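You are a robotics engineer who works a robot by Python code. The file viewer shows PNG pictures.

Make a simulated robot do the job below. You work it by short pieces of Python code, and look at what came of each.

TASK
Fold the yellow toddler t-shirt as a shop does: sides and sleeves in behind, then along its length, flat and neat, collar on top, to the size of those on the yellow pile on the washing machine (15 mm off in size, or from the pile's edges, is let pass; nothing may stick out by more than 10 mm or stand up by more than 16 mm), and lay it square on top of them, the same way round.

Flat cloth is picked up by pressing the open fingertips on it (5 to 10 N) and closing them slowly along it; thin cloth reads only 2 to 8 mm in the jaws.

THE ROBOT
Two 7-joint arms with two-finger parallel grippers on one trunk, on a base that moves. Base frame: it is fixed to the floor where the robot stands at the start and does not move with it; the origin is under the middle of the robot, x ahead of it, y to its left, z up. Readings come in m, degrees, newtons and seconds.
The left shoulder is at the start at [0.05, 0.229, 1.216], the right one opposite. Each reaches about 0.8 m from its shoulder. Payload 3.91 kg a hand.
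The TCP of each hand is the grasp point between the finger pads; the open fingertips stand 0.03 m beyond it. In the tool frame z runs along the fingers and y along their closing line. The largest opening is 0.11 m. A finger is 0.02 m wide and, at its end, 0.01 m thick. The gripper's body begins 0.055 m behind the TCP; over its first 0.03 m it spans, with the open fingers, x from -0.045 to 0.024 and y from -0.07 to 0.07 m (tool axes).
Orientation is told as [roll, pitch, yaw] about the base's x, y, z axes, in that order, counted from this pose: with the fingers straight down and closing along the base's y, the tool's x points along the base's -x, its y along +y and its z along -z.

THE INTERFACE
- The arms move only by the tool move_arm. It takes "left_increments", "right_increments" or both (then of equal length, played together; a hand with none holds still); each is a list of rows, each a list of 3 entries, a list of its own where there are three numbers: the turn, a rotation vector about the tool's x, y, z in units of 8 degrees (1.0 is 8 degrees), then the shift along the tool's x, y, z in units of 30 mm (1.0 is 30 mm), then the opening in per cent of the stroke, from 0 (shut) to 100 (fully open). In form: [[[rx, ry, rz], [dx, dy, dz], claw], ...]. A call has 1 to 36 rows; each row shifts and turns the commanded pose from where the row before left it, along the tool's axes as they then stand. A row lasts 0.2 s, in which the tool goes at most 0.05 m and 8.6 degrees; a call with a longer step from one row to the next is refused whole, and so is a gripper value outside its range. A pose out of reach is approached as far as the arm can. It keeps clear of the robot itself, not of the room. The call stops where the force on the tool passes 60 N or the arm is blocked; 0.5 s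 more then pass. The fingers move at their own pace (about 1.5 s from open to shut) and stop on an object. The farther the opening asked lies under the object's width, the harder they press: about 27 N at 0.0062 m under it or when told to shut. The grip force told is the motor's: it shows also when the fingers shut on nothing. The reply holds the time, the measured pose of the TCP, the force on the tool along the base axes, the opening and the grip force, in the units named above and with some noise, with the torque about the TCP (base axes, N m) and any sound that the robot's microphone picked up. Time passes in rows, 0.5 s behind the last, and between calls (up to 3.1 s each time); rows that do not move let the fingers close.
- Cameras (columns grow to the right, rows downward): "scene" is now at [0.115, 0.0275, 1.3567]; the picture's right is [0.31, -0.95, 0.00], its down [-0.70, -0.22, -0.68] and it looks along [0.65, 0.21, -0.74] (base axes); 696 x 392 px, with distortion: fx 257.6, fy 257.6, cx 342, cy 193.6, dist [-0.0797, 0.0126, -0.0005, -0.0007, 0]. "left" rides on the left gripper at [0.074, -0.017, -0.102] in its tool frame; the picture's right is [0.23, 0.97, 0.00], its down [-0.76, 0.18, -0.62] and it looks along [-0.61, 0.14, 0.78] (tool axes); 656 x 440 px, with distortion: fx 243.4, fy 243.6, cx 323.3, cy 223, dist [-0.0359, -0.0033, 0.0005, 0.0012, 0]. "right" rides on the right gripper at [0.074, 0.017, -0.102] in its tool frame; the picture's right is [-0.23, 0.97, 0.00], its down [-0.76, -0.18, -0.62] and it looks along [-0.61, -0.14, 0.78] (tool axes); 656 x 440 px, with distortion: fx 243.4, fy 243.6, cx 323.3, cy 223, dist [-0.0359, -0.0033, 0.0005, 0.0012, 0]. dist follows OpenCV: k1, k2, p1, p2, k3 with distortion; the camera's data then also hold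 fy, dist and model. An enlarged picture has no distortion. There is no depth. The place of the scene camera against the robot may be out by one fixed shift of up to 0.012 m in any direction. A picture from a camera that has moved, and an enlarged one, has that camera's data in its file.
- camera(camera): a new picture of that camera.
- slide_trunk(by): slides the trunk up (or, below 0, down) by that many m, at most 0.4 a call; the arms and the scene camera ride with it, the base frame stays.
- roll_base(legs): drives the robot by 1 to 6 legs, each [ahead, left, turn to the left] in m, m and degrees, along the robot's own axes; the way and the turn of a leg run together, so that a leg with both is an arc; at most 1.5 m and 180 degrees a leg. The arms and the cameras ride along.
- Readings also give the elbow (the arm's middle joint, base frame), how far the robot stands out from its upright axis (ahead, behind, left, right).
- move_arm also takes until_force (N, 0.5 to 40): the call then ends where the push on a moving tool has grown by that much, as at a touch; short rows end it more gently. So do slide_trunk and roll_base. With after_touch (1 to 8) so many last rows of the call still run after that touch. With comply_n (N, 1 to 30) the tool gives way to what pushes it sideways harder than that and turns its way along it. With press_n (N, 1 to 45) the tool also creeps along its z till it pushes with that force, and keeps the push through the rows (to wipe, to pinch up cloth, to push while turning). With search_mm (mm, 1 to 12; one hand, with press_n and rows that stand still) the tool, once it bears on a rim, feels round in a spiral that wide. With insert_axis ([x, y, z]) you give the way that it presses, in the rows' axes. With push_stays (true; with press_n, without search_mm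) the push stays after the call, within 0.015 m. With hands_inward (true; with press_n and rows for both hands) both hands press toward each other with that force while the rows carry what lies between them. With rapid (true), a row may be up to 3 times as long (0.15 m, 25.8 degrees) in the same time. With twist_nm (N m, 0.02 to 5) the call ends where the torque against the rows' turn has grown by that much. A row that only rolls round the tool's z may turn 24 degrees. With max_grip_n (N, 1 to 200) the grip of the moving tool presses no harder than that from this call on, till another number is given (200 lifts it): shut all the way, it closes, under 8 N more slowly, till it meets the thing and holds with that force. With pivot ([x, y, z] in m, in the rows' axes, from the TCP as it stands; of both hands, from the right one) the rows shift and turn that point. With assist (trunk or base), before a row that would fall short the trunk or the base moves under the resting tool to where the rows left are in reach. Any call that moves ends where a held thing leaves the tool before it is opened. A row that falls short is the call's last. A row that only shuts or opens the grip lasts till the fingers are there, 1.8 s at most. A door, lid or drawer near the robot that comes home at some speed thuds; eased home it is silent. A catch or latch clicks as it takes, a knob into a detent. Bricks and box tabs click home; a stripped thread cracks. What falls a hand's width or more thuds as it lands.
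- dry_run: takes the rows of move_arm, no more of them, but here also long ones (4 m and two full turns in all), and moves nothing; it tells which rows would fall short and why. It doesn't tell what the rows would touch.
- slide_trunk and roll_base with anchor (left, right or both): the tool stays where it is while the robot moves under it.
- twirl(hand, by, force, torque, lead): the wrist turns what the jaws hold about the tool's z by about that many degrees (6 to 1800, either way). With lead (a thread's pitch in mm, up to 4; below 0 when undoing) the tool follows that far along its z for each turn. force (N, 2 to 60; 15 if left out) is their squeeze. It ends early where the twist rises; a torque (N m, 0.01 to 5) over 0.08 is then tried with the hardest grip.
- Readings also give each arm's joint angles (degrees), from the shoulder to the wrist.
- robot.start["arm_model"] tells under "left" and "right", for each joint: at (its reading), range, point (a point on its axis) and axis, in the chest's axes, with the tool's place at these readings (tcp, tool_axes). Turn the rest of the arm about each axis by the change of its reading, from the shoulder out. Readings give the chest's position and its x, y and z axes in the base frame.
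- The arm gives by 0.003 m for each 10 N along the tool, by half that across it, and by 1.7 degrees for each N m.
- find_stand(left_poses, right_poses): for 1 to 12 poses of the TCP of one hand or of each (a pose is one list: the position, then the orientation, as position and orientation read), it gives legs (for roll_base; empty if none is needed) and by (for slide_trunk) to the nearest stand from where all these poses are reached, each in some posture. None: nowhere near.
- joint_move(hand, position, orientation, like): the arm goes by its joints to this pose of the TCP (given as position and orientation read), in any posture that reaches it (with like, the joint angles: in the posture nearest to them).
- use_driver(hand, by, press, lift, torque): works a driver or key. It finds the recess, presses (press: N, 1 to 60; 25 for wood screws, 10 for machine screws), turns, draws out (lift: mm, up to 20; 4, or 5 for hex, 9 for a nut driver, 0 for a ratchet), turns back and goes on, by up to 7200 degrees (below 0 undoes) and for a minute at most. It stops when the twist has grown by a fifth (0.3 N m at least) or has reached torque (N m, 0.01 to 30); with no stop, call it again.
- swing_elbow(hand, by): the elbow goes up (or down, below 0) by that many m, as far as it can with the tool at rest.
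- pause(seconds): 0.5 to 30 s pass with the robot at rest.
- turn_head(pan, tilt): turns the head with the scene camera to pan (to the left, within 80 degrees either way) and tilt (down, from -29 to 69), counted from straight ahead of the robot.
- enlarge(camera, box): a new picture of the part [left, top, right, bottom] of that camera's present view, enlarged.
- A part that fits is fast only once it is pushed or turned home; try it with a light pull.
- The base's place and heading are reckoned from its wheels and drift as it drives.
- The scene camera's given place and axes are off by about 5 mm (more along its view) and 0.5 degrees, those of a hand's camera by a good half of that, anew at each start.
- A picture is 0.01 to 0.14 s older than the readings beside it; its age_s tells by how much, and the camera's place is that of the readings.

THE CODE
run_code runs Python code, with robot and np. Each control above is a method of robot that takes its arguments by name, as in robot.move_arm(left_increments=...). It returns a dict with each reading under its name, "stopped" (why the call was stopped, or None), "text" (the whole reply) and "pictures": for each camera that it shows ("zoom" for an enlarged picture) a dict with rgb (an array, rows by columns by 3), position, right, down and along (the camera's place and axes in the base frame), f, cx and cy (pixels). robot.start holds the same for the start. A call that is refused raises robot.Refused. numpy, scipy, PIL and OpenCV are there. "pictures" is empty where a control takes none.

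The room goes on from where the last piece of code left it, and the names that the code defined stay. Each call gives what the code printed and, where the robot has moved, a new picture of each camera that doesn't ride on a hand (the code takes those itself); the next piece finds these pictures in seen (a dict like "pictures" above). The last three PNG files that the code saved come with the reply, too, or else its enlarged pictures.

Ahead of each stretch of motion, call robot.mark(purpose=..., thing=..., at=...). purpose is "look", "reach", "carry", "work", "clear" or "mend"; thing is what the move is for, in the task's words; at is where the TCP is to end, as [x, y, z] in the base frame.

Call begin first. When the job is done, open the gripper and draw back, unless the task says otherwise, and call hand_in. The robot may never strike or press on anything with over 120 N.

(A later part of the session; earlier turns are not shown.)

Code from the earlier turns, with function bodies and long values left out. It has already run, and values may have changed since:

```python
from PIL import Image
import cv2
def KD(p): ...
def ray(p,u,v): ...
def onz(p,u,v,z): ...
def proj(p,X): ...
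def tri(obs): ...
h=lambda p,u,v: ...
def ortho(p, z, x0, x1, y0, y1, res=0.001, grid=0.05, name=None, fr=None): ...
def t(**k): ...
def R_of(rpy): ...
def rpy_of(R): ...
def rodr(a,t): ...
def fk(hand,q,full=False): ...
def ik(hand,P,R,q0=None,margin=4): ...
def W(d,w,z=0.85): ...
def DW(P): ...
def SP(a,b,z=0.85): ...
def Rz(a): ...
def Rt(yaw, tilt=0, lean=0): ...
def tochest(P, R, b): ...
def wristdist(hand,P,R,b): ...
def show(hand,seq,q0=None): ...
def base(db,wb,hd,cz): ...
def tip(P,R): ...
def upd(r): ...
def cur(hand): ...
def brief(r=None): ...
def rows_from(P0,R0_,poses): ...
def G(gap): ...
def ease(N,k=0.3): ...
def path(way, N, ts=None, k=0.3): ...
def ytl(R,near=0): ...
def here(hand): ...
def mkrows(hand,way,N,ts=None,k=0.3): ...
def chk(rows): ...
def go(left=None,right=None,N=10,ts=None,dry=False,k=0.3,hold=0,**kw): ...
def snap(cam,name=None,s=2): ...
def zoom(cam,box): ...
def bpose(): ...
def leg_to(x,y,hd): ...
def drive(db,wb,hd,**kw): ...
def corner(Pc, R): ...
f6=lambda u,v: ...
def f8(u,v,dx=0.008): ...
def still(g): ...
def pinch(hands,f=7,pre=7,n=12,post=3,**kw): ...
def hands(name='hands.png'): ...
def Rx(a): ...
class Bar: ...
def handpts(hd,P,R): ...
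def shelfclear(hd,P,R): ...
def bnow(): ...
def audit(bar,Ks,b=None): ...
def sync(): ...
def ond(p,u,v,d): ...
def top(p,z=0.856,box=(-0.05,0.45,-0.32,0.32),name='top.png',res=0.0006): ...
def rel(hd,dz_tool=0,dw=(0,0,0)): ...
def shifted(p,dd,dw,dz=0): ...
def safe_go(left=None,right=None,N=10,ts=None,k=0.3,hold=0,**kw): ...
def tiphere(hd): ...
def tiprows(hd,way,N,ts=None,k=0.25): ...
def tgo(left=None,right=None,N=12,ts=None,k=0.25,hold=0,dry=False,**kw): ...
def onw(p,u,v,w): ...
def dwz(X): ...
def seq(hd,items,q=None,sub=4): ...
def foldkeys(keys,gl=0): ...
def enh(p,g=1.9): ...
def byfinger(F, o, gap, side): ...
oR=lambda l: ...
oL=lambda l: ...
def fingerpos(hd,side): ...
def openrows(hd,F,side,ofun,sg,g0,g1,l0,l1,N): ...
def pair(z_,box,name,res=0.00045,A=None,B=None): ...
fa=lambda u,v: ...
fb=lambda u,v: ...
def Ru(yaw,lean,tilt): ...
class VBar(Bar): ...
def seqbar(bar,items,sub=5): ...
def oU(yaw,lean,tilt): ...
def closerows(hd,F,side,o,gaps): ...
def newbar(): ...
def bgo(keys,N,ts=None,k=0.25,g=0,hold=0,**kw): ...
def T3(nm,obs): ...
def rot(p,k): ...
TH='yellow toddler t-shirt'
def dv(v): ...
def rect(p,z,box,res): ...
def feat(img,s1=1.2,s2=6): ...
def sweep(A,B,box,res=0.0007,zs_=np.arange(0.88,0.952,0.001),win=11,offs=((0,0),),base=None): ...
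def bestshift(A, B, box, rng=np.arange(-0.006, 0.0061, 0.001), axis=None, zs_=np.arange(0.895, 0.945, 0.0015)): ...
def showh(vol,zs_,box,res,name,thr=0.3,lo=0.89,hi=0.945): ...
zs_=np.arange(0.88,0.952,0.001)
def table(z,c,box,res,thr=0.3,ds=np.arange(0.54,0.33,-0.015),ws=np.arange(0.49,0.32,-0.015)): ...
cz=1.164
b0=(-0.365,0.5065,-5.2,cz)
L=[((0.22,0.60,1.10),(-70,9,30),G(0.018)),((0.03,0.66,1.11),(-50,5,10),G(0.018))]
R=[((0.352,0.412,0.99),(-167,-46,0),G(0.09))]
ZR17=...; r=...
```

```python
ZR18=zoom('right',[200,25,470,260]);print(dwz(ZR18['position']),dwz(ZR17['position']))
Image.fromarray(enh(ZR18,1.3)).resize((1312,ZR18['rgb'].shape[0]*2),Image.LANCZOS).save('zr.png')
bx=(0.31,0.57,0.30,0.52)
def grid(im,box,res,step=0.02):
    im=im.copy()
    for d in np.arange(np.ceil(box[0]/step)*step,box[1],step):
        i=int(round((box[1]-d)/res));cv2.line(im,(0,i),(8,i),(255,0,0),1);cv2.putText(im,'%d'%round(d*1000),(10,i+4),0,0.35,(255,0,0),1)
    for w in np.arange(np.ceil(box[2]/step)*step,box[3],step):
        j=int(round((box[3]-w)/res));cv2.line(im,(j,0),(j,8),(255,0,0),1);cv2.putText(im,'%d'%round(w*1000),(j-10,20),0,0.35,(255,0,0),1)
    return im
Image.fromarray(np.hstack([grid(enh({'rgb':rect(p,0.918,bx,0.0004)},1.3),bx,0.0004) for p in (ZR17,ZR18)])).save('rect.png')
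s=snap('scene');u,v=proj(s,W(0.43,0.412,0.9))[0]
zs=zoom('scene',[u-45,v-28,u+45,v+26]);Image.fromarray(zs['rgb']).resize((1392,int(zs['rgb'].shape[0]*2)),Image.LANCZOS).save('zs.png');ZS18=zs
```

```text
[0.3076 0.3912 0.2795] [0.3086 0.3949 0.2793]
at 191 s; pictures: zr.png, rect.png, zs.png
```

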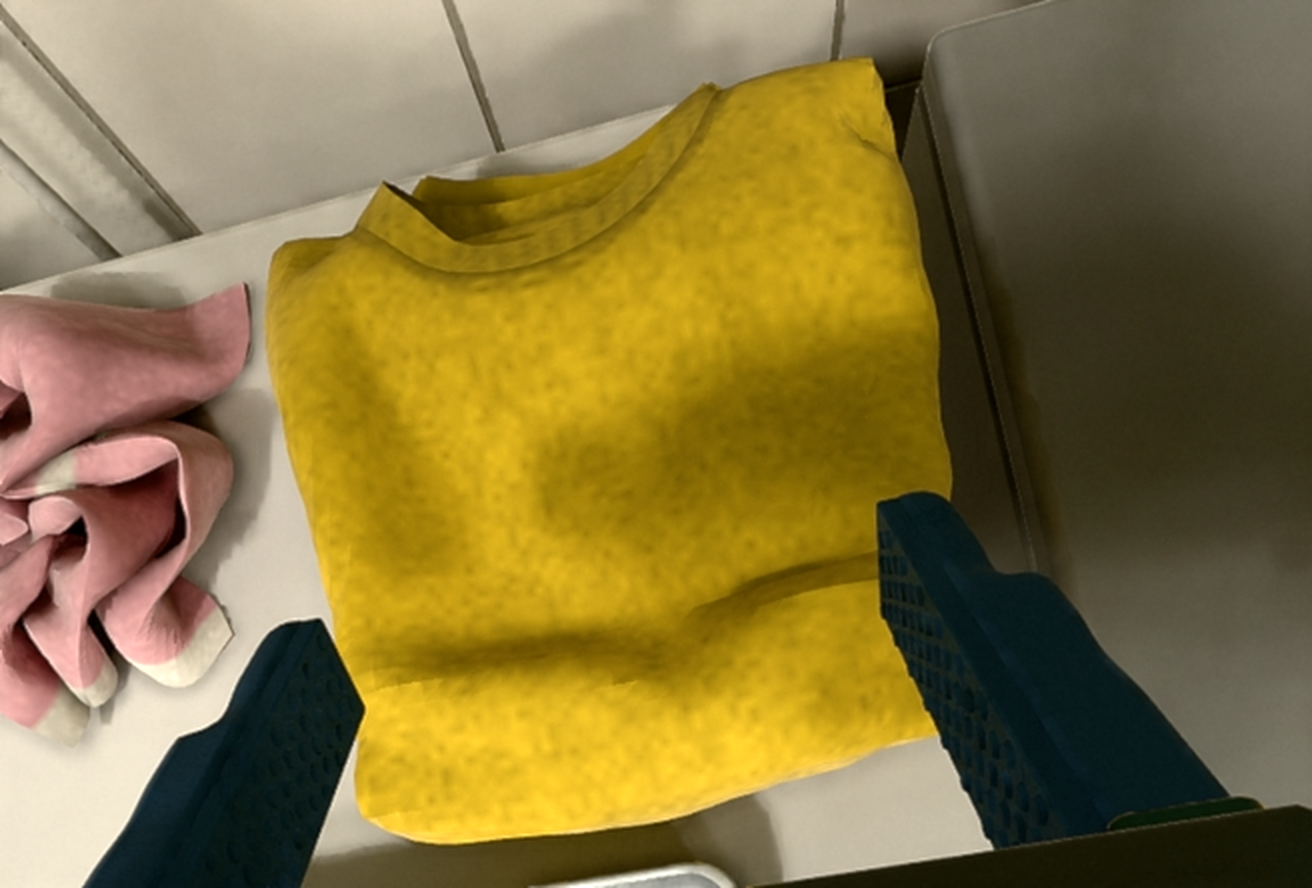

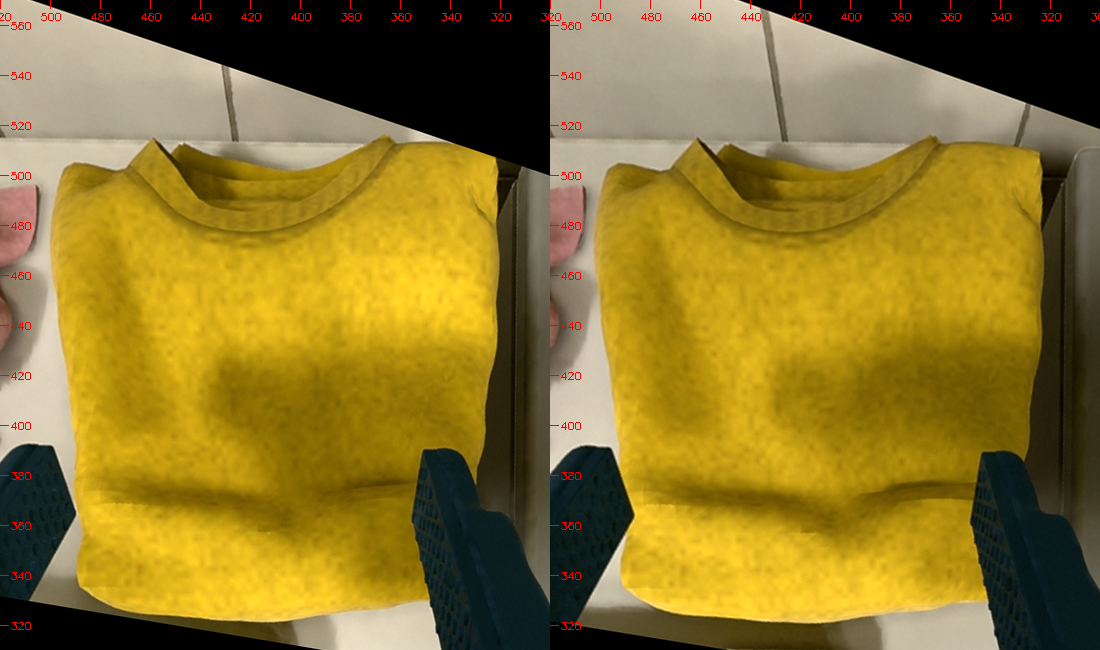

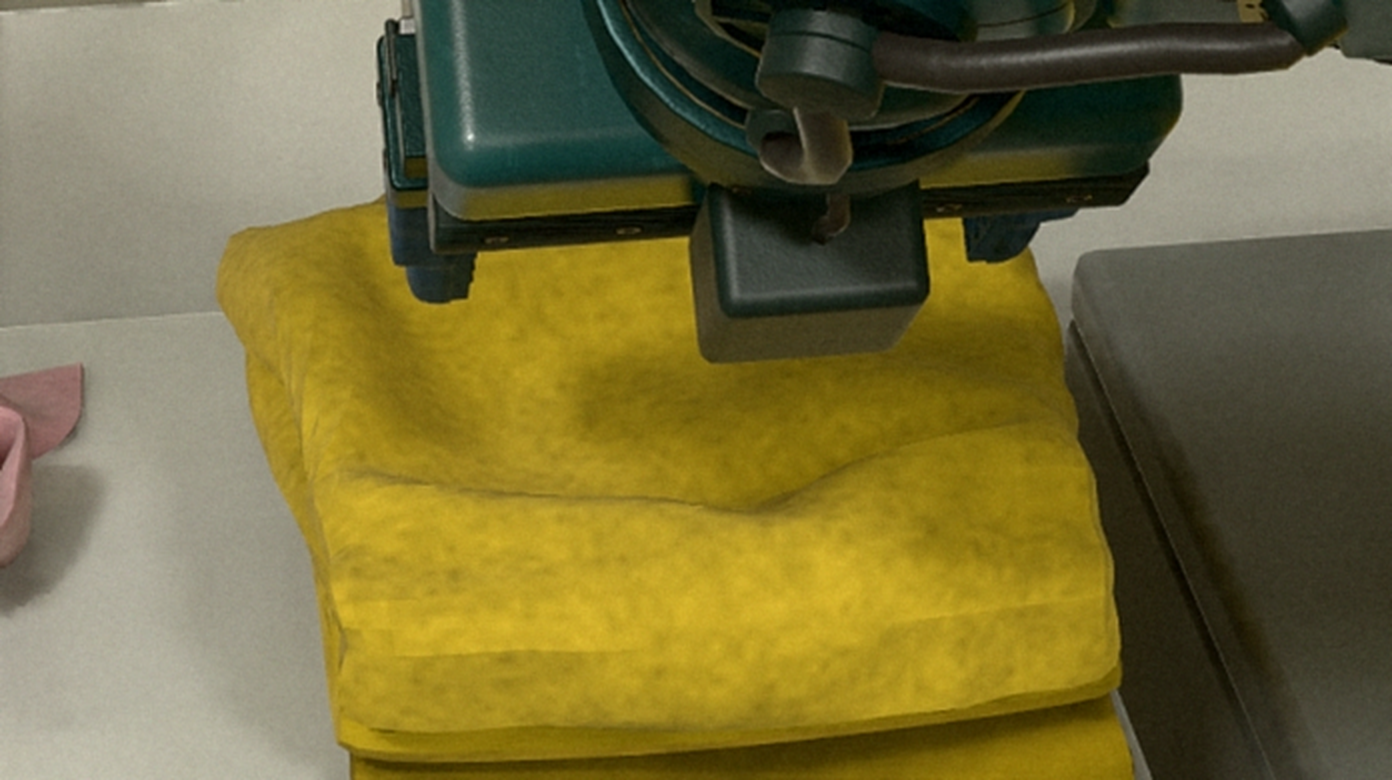

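```python
robot.mark(purpose='reach',thing=TH,at=list(W(0.43,0.412,0.93)))
oP=(-167,-46,0);g=G(0.09)
r=tgo(right=[((0.425,0.412,0.975),oP,g),((0.452,0.412,0.948),oP,g)],N=7)
ZR19=zoom('right',[170,60,500,330]);print(dwz(ZR19['position']))
r=tgo(right=[((0.452,0.412,0.902),oP,g)],N=10,k=0.05,until_force=3)
print(tiphere('right'))
R20=snap('right','zr.png')
s=snap('scene');u,v=proj(s,W(0.43,0.412,0.9))[0]
zs=zoom('scene',[u-45,v-22,u+45,v+30]);Image.fromarray(zs['rgb']).resize((1392,int(zs['rgb'].shape[0]*2)),Image.LANCZOS).save('zs.png')
```

```text
t 192.6 stopped None base [0.0049, 0.4894, 43.0] chest z 1.1641
  left [0.1547 0.8845 1.1388] dw [-0.1372  0.8563] rpy [10.0, -5.2, -14.9] F [-0.1, -0.2, 0.2] gap 0.0183 gf 0.1 q [124.0, 51.8, -95.8, 121.2, 108.0, -94.1, 11.7]
  right [0.8083 0.5789 0.9683] dw [0.4309 0.4115] rpy [-0.2, 46.1, -167.0] F [0.9, -0.6, 1.5] gap 0.0897 gf 0.1 q [76.2, 55.8, -80.0, 72.4, -134.9, 56.9, 58.8]
[0.4085 0.3941 0.237 ]
t 194.9 stopped stopped in row 9 (right hand): the force on the tool changed by as much as was asked; the commanded pose now lies on the row's line, as far along as the tool got base [0.0049, 0.4894, 43.0] chest z 1.1641
  left [0.1545 0.8845 1.1387] dw [-0.1374  0.8564] rpy [10.0, -5.2, -14.9] F [-0.3, -0.2, 0.3] gap 0.0183 gf 0.0 q [124.0, 51.9, -95.8, 121.2, 108.0, -94.1, 11.7]
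  right [0.8075 0.5792 0.938 ] dw [0.4302 0.412 ] rpy [-0.2, 46.2, -167.0] F [0.8, -0.2, 2.8] gap 0.0897 gf 0.0 q [72.9, 54.8, -80.3, 70.9, -137.4, 53.9, 61.2]
(array([0.4519, 0.4121, 0.9172]), array([-167. ,  -46.2,   -0.2]), 81.81818181818181)
at 195 s; pictures: scene, zr.png, zs.png
```

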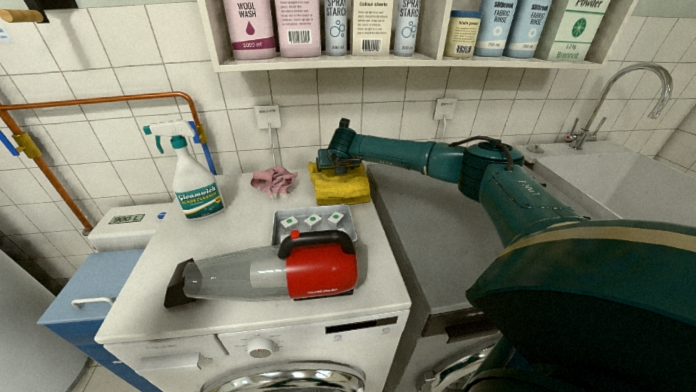

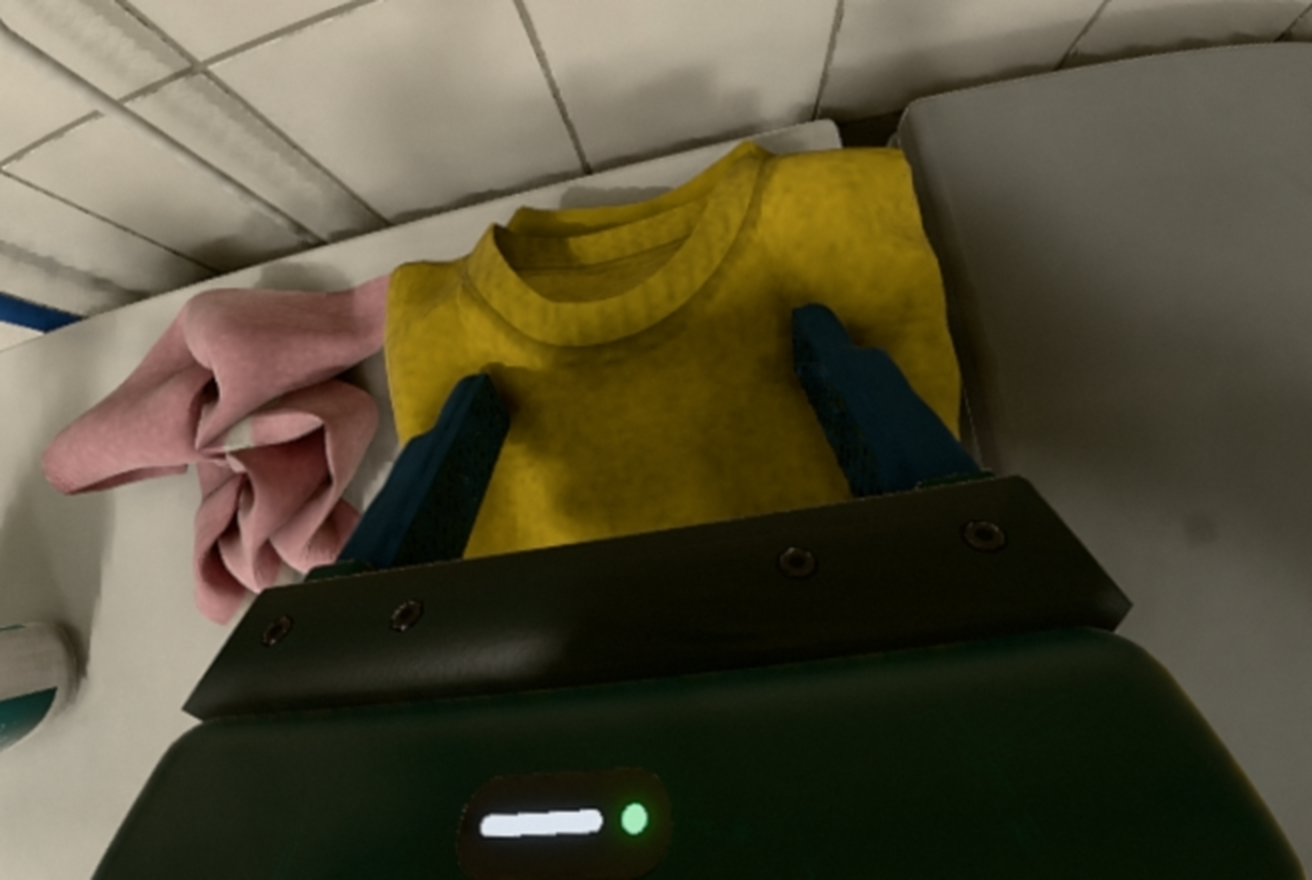

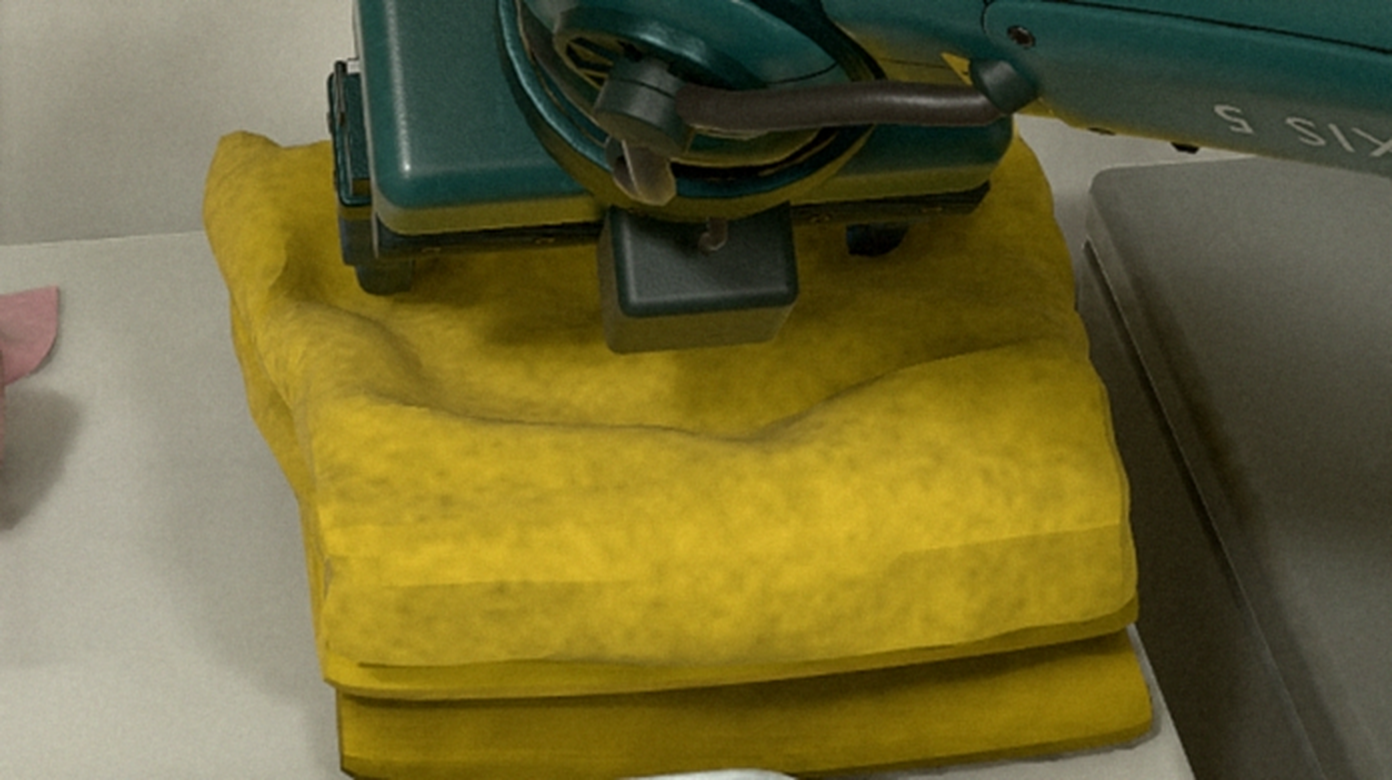

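```python
ZR20=zoom('right',[170,50,500,290])
robot.mark(purpose='work',thing=TH,at=list(W(0.448,0.412,0.937)))
r=tgo(right=[((0.470,0.412,0.9162),oP,g)],N=6,k=0.2)
ZR21=zoom('right',[170,50,500,290])
bx2=(0.42,0.57,0.30,0.52)
Image.fromarray(np.hstack([grid(enh({'rgb':rect(p,0.913,bx2,0.00035)},1.4),bx2,0.00035) for p in (ZR20,ZR21)])).save('rect.png')
ZS20=zs
zs=zoom('scene',[u-45,v-22,u+45,v+30]);Image.fromarray(zs['rgb']).resize((1392,int(zs['rgb'].shape[0]*2)),Image.LANCZOS).save('zs.png')
```

```text
t 196.6 stopped None base [0.0049, 0.4894, 43.0] chest z 1.1641
  left [0.1545 0.8845 1.1388] dw [-0.1374  0.8564] rpy [10.0, -5.2, -14.9] F [-0.3, 0.0, 0.2] gap 0.0183 gf 0.0 q [124.0, 51.8, -95.8, 121.2, 108.0, -94.1, 11.7]
  right [0.8241 0.583  0.9374] dw [0.4472 0.412 ] rpy [0.2, 45.8, -167.0] F [0.0, -0.8, 2.8] gap 0.0897 gf 0.0 q [73.6, 51.8, -80.0, 64.4, -135.3, 52.3, 57.3]
at 197 s; pictures: scene, rect.png, zs.png
```

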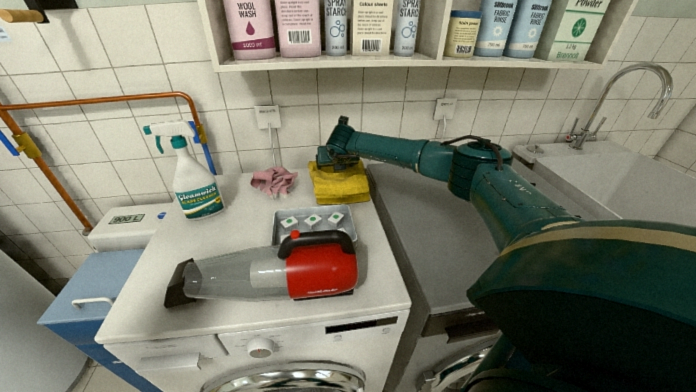

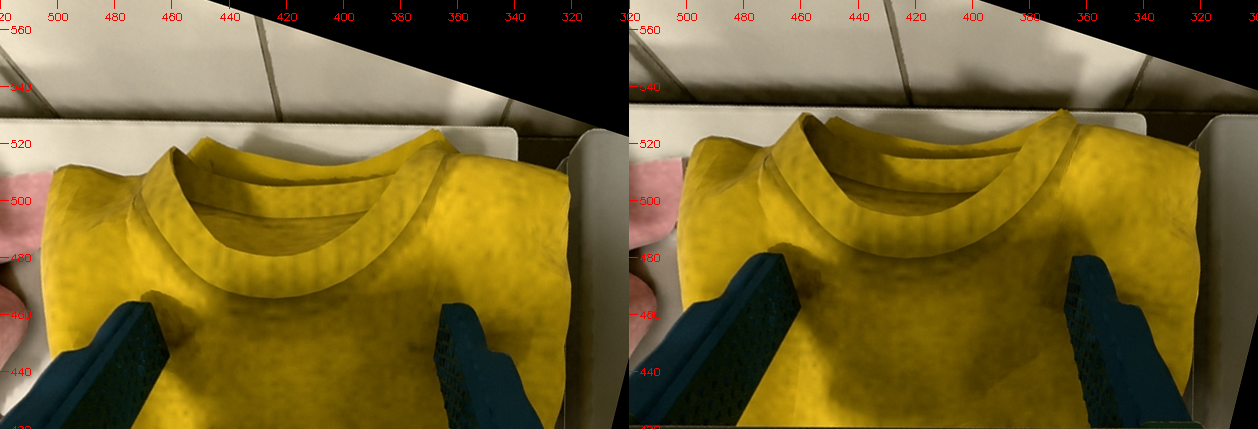

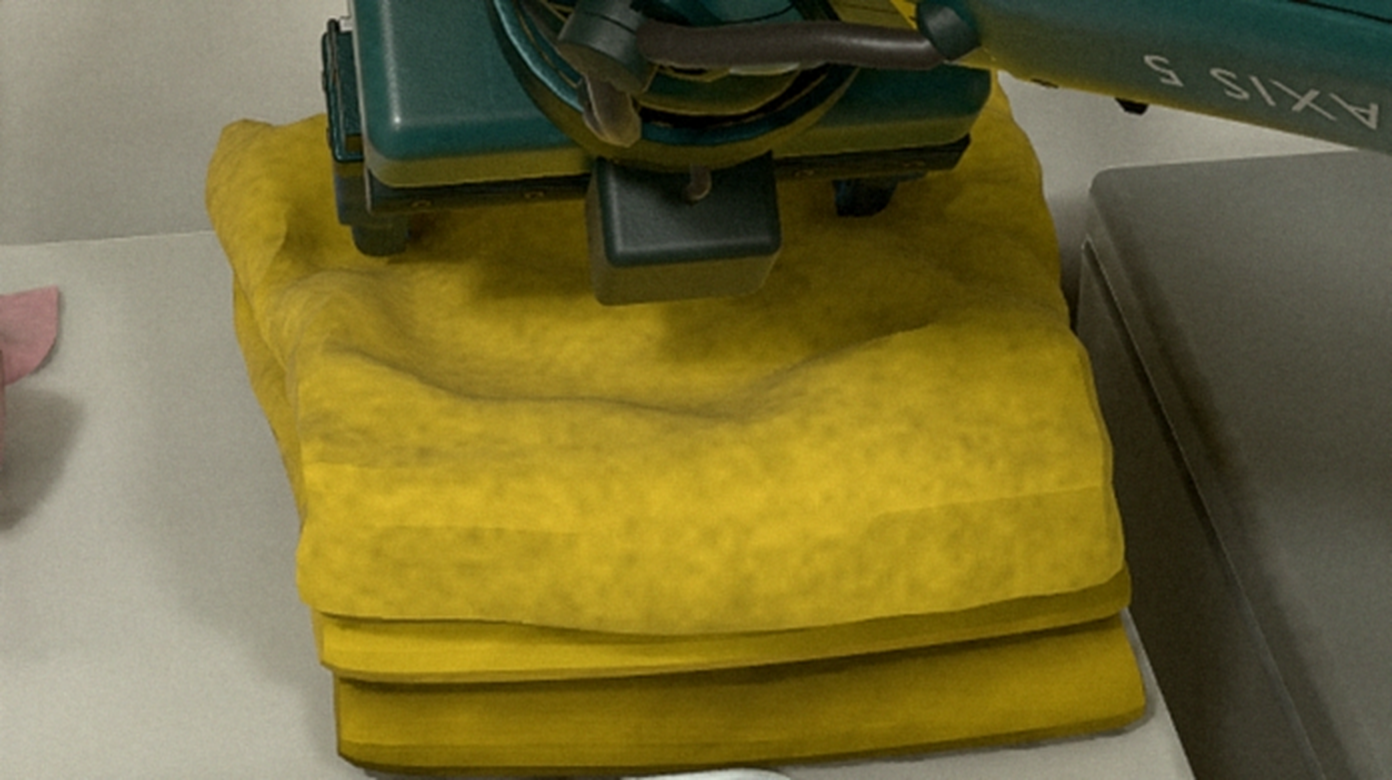

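```python
ZS21=zs;SB=[u-45,v-22,u+45,v+30]
r=tgo(right=[((0.4705,0.412,0.9198),oP,g),((0.479,0.412,0.9202),oP,g)],N=6,k=0.2,hold=2)
ZR22=zoom('right',[170,50,500,290]);ZS22=zoom('scene',SB)
Image.fromarray(np.hstack([grid(enh({'rgb':rect(p,0.913,bx2,0.00035)},1.4),bx2,0.00035) for p in (ZR21,ZR22)])).save('rect.png')
def flow(A,B,pts,rad=14,srch=14):
    a=cv2.cvtColor(A['rgb'],cv2.COLOR_RGB2GRAY).astype(np.float32);b=cv2.cvtColor(B['rgb'],cv2.COLOR_RGB2GRAY).astype(np.float32)
    for nm,(x,y,z) in pts.items():
        x=int(x/2);y=int(y/2);t=a[max(y-rad,0):y+rad,x-rad:x+rad];y0=max(y-rad-srch,0);S=b[y0:y+rad+srch,x-rad-srch:x+rad+srch]
        m=cv2.matchTemplate(S,t,cv2.TM_CCOEFF_NORMED);i,j=np.unravel_index(m.argmax(),m.shape)
        dy=i+y0-max(y-rad,0);dx=j-srch
        print(nm,(dx*2,dy*2),round(float(m.max()),2),((DW(onz(B,x+dx,y+dy,z))-DW(onz(A,x,y,z)))*1000).round(1))
flow(ZS21,ZS22,{'p2L':(325,662,0.885),'p2R':(1128,606,0.88),'p1L':(340,745,0.86),'p1R':(1140,710,0.857),'noseL':(305,605,0.9),'noseM':(700,634,0.9),'noseR':(1120,570,0.9),'topM':(700,500,0.925),'farL':(225,128,0.915)})
Image.fromarray(ZS22['rgb']).resize((1392,780),Image.LANCZOS).save('zs.png')
```

```text
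t 198.3 stopped None base [0.0049, 0.4894, 43.0] chest z 1.1641
  left [0.1546 0.8844 1.1388] dw [-0.1373  0.8562] rpy [10.0, -5.2, -14.9] F [-0.3, -0.1, 0.3] gap 0.0183 gf 0.0 q [124.0, 51.8, -95.8, 121.2, 108.0, -94.1, 11.7]
  right [0.8348 0.585  0.9403] dw [0.4581 0.4115] rpy [0.1, 45.8, -167.0] F [0.4, -0.6, 2.2] gap 0.0897 gf 0.1 q [74.2, 50.1, -79.6, 60.4, -134.0, 51.3, 54.6]
p2L (np.int64(0), np.int64(0)) 0.99 [-0.1 -0. ]
p2R (np.int64(0), np.int64(0)) 0.95 [-0.1  0. ]
p1L (np.int64(0), np.int64(0)) 0.99 [-0.1 -0. ]
p1R (np.int64(0), np.int64(0)) 0.99 [-0.1  0. ]
noseL (np.int64(-8), np.int64(-16)) 0.81 [5.3 1.2]
noseM (np.int64(-8), np.int64(-10)) 0.91 [3.3 1. ]
noseR (np.int64(-2), np.int64(-14)) 0.98 [ 4.5 -0.6]
topM (np.int64(-12), np.int64(-16)) 0.73 [5.4 1.5]
farL (np.int64(0), np.int64(0)) 0.87 [-0.2 -0. ]
at 198 s; pictures: scene, rect.png, zs.png
```

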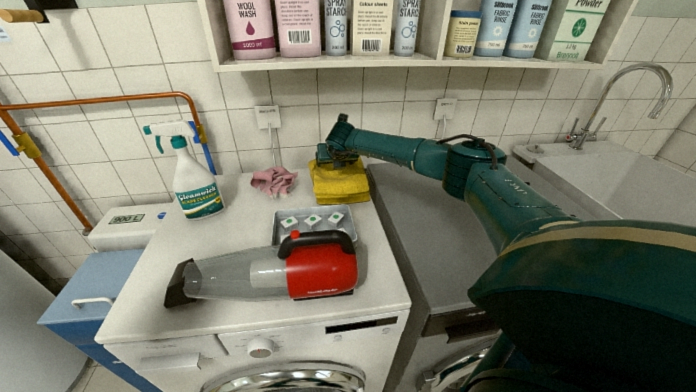

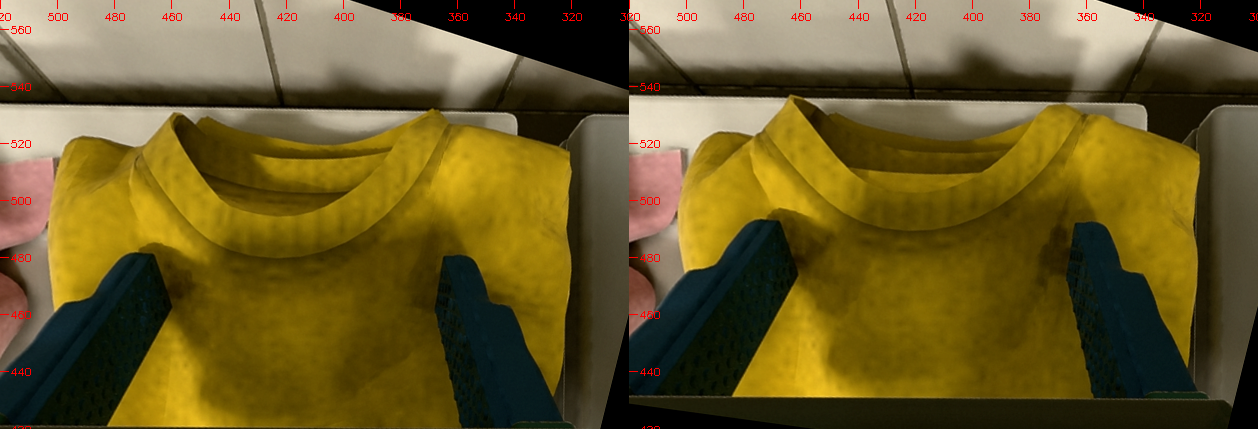

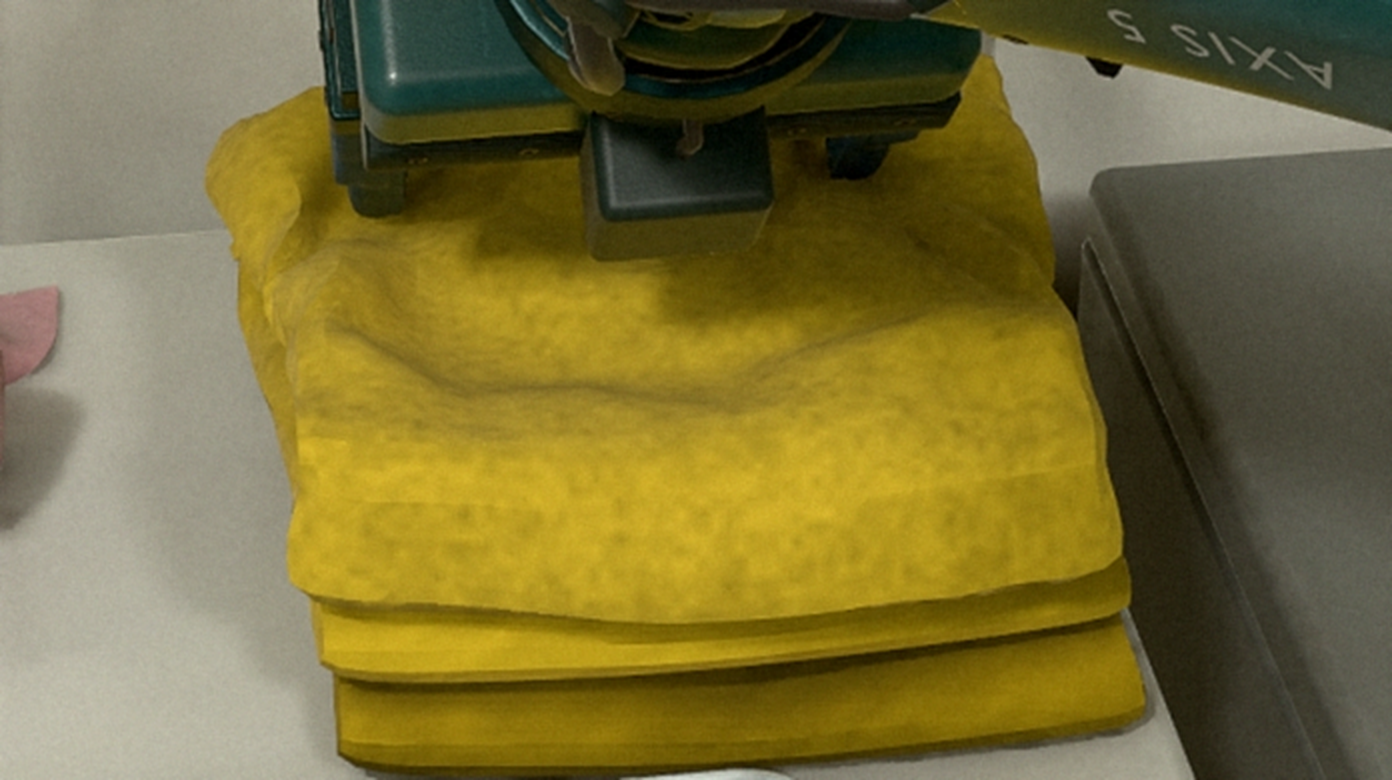

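```python
robot.mark(purpose='reach',thing=TH,at=list(W(0.33,0.412,1.0)))
r=tgo(right=[((0.476,0.412,0.945),oP,g),((0.44,0.412,0.975),oP,g)],N=6)
ZR23=zoom('right',[180,60,490,290])
r=tgo(right=[((0.35,0.412,0.98),oP,g)],N=6)
ZR24=zoom('right',[190,15,480,255]);ZS24=zoom('scene',SB)
bx=(0.31,0.57,0.30,0.52)
Image.fromarray(np.hstack([grid(enh({'rgb':rect(p,0.916,bx,0.00035)},1.3),bx,0.00035) for p in (ZR23,ZR24)])).save('rect.png')
Image.fromarray(ZS24['rgb']).resize((1392,780),Image.LANCZOS).save('zs.png')
flow(ZS22,ZS24,{'p2L':(325,662,0.885),'p2R':(1128,606,0.88),'p1L':(340,745,0.86),'p1R':(1140,710,0.857),'noseL':(297,590,0.9),'noseM':(692,624,0.9),'noseR':(1118,556,0.9),'topM':(700,500,0.925),'farL':(225,128,0.915)})
```

```text
t 200.2 stopped None base [0.0049, 0.4894, 43.0] chest z 1.1641
  left [0.1547 0.8845 1.1388] dw [-0.1372  0.8563] rpy [10.0, -5.2, -14.9] F [-0.3, 0.0, 0.2] gap 0.0183 gf 0.1 q [124.0, 51.8, -95.8, 121.2, 108.0, -94.1, 11.7]
  right [0.796  0.5768 0.9958] dw [0.4185 0.4122] rpy [0.2, 46.0, -166.9] F [1.2, -0.5, 1.4] gap 0.0897 gf 0.2 q [77.7, 57.7, -77.9, 77.3, -134.7, 62.0, 58.6]
t 201.9 stopped None base [0.0049, 0.4894, 43.0] chest z 1.1641
  left [0.1547 0.8844 1.1388] dw [-0.1372  0.8562] rpy [10.0, -5.2, -14.9] F [-0.2, -0.2, 0.3] gap 0.0183 gf 0.0 q [124.0, 51.8, -95.8, 121.2, 108.0, -94.1, 11.7]
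  right [0.7085 0.5561 1.0004] dw [0.3285 0.4117] rpy [-0.3, 46.3, -167.3] F [0.9, -0.4, 1.0] gap 0.0897 gf 0.0 q [74.7, 68.1, -76.9, 102.7, -138.9, 71.5, 71.4]
p2L (np.int64(0), np.int64(0)) 0.99 [-0.1 -0.1]
p2R (np.int64(0), np.int64(0)) 0.94 [-0.1 -0.1]
p1L (np.int64(0), np.int64(0)) 0.99 [-0.1 -0.1]
p1R (np.int64(0), np.int64(0)) 0.99 [-0.1 -0.1]
noseL (np.int64(0), np.int64(10)) 0.9 [-3.3  0.1]
noseM (np.int64(0), np.int64(10)) 0.94 [-3.2  0.3]
noseR (np.int64(2), np.int64(10)) 0.93 [-3.4  0.3]
topM (np.int64(2), np.int64(14)) 0.77 [-4.6  0.2]
farL (np.int64(-4), np.int64(2)) 0.92 [-0.9  0.8]
at 202 s; pictures: scene, rect.png, zs.png
```

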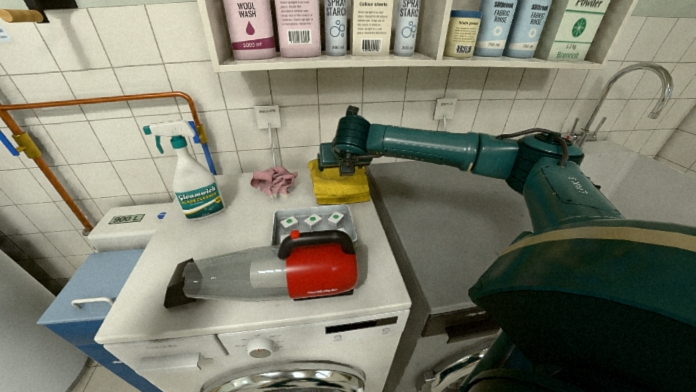

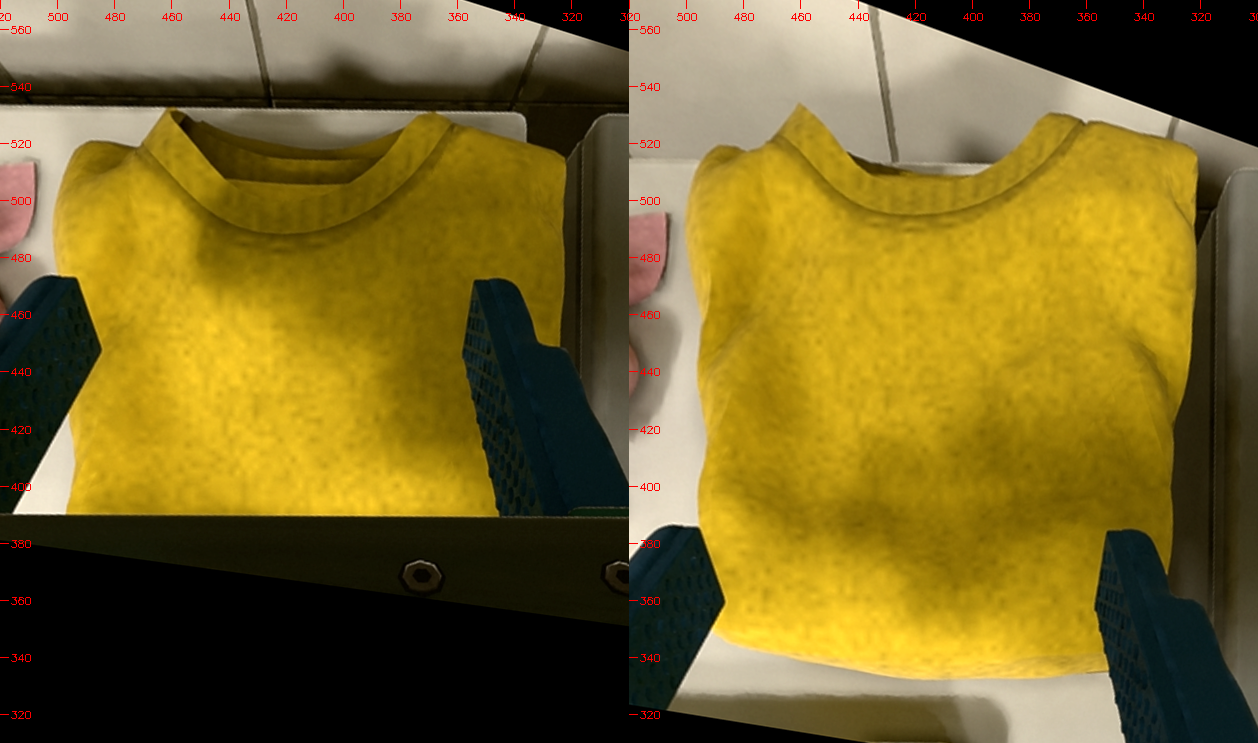

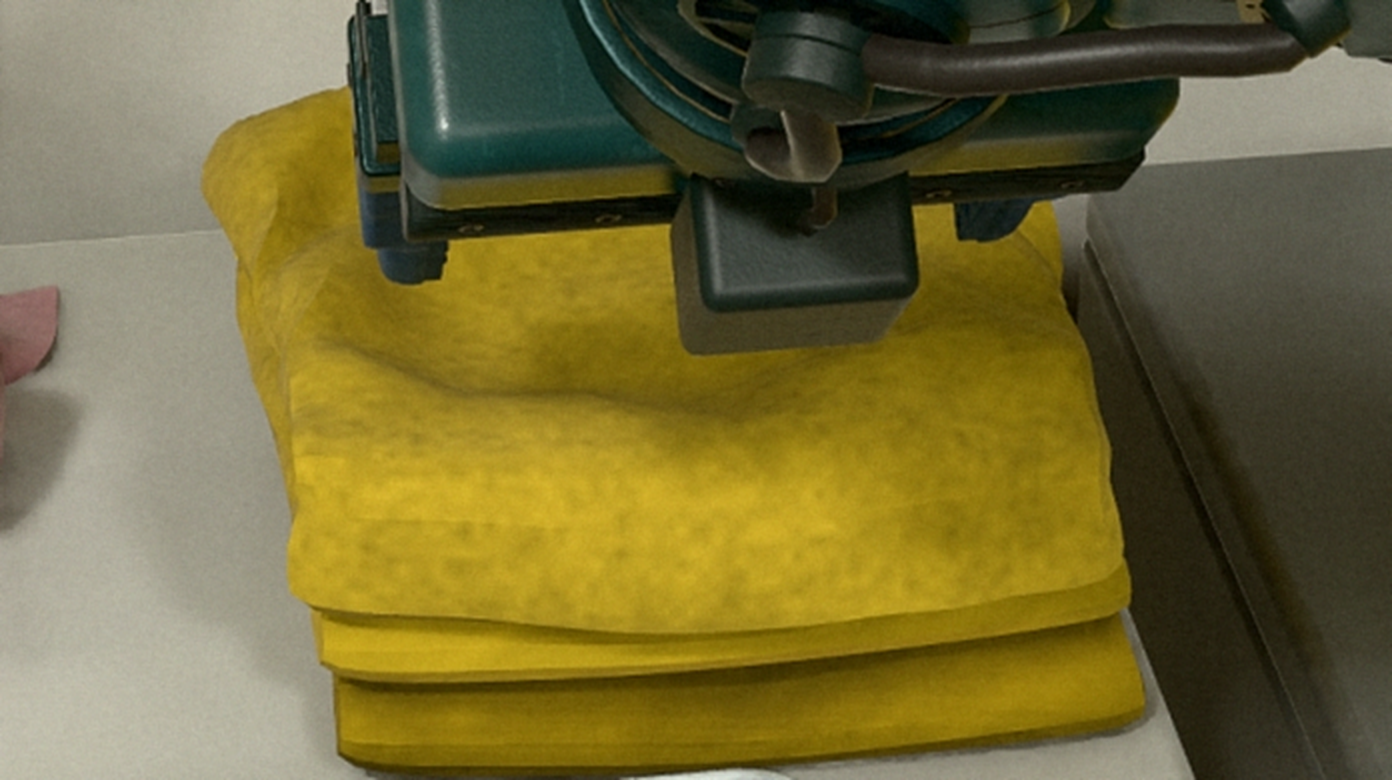

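```python
bx=(0.32,0.56,0.31,0.515)
Bq=bestshift(ZR24,ZR23,(0.39,0.54,0.32,0.5),rng=np.arange(-0.002,0.0021,0.0005))
v1=sweep(ZR24,Bq,bx,win=8);i1,z1,c1=showh(v1,zs_,bx,0.0007,'',thr=0.4)
Sq=bestshift(ZR24,ZS24,(0.33,0.44,0.32,0.5),rng=np.arange(-0.010,0.0101,0.001))
v2=sweep(ZR24,Sq,bx,win=10);i2,z2_,c2=showh(v2,zs_,bx,0.0007,'')
Image.fromarray(np.hstack([i1,i2])).resize((i1.shape[1]*4,i1.shape[0]*2)).save('hm.png')
table(z1,c1,bx,0.0007,thr=0.4);table(z2_,c2,bx,0.0007,ds=np.arange(0.435,0.33,-0.015))
Image.fromarray(enh(ZR24,1.3)).resize((1312,888),Image.LANCZOS).save('zr.png')
```

```text
[0.515 0.552 0.568 0.559 0.532 0.492 0.449 0.409 0.371] -0.001
[0.295 0.289 0.282 0.28  0.281 0.287 0.292 0.3   0.309 0.317 0.329 0.34  0.363 0.403 0.448 0.491 0.521 0.53  0.521 0.485 0.437] 0.006999999999999987
       490  475  460  445  430  415  400  385  370  355  340  325
0.540    .    .    .    .    .    .    .  880    .    .    .    .
0.525    .    .  880    .    .    .  884  882    .    .    .    .
0.510    .    .  928  922    .    .    .  880  926  925  922  915
0.495    .  929  931  931  924  924  927  929  928  930  929  920
0.480  930  933  930  932  930  931  931  930  929  929  929  911
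0.465    .  923  924  927  931  932  930  930  927    .  929    .
0.450    .    .  925  926  926  926  926  926  926    .    .    .
0.435    .  931  924  923  923  923  925  928  928    .    .    .
0.420    .  934  923  921  923  924  926  929  930    .    .    .
0.405    .  934  923  921  921  923  926    .  931  931    .    .
0.390    .    .    .    .    .    .    .    .    .  881    .    .
0.375    .    .    .    .    .    .    .    .    .    .    .    .
0.360    .    .    .    .    .    .    .    .    .    .    .    .
0.345    .    .    .    .    .    .    .    .    .    .    .    .
0.330    .    .    .    .    .    .    .    .    .    .    .    .
       490  475  460  445  430  415  400  385  370  355  340  325
0.435  895  913  905  906  906  907    .    .    .    .  903  880
0.420  895  920  910  905  907  908  883  884    .  902  902  885
0.405    .  921  915  907  907  908  906    .    .    .  915  881
0.390  922  922  916  926  926  909  909    .  920    .  907    .
0.375  904  922    .  915  916  916  917  919  920    .    .    .
0.360    .  881  920  919  918  918  918  918  917    .    .    .
0.345    .  920  920  919  918  917  916  915  905  890    .    .
at 202 s; pictures: hm.png, zr.png
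```

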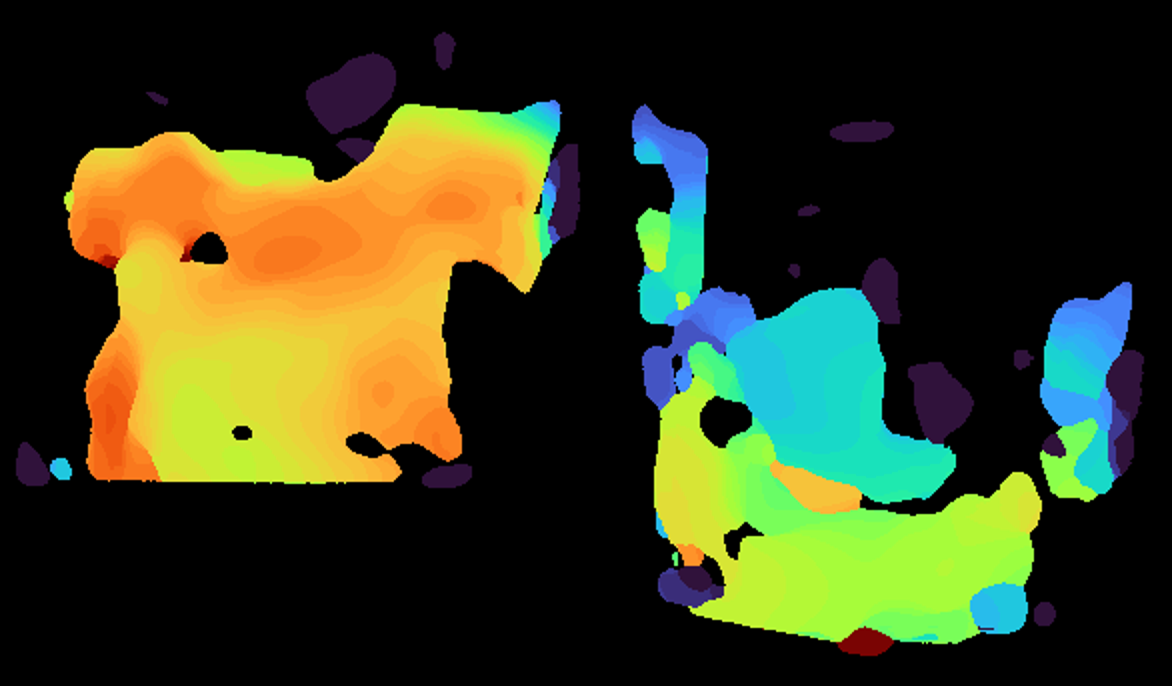

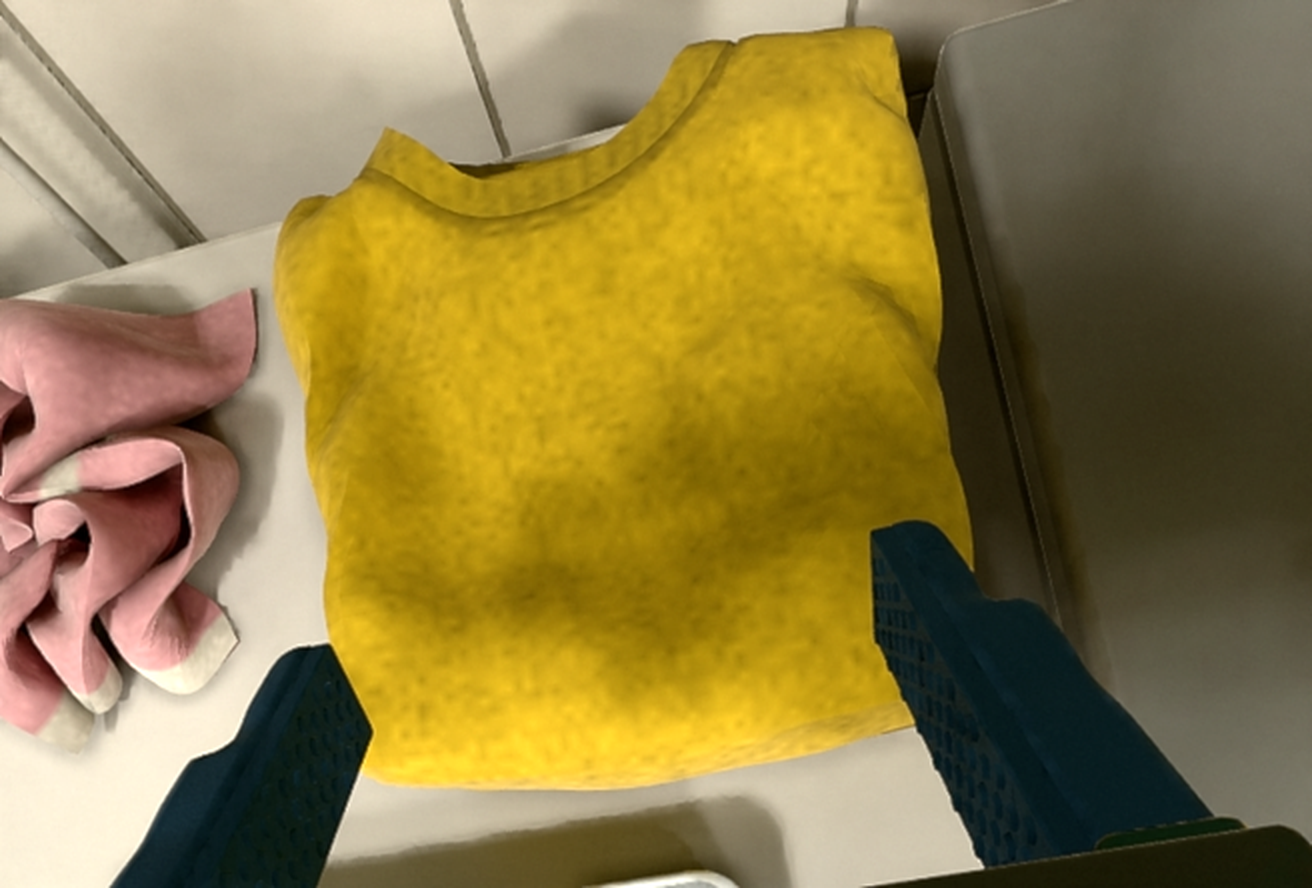

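```python
robot.mark(purpose='work',thing=TH,at=list(W(0.336,0.40,0.928)))
oV=(-167,-15,0);g2=G(0.07)
r=tgo(right=[((0.318,0.403,0.945),(-167,-24,0),g2),((0.314,0.40,0.912),oV,g2),((0.320,0.40,0.899),oV,g2)],N=11)
ZR25=zoom('right',[170,0,500,260]);ZS25=zoom('scene',SB)
Image.fromarray(enh(ZR25,1.3)).resize((1312,888),Image.LANCZOS).save('zr.png')
Image.fromarray(ZS25['rgb']).resize((1392,780),Image.LANCZOS).save('zs.png')
```

```text
t 204.5 stopped None base [0.0049, 0.4894, 43.0] chest z 1.1643
  left [0.1547 0.8845 1.1387] dw [-0.1372  0.8563] rpy [10.0, -5.2, -14.9] F [-0.2, -0.2, 0.3] gap 0.0183 gf 0.0 q [124.0, 51.9, -95.8, 121.2, 108.0, -94.1, 11.7]
  right [0.6951 0.541  0.9275] dw [0.3121 0.4   ] rpy [0.0, 14.9, -167.2] F [0.2, -0.2, 0.5] gap 0.0713 gf 0.0 q [74.4, 61.5, -77.3, 83.2, -109.0, 78.8, 52.4]
at 205 s; pictures: scene, zr.png, zs.png
```

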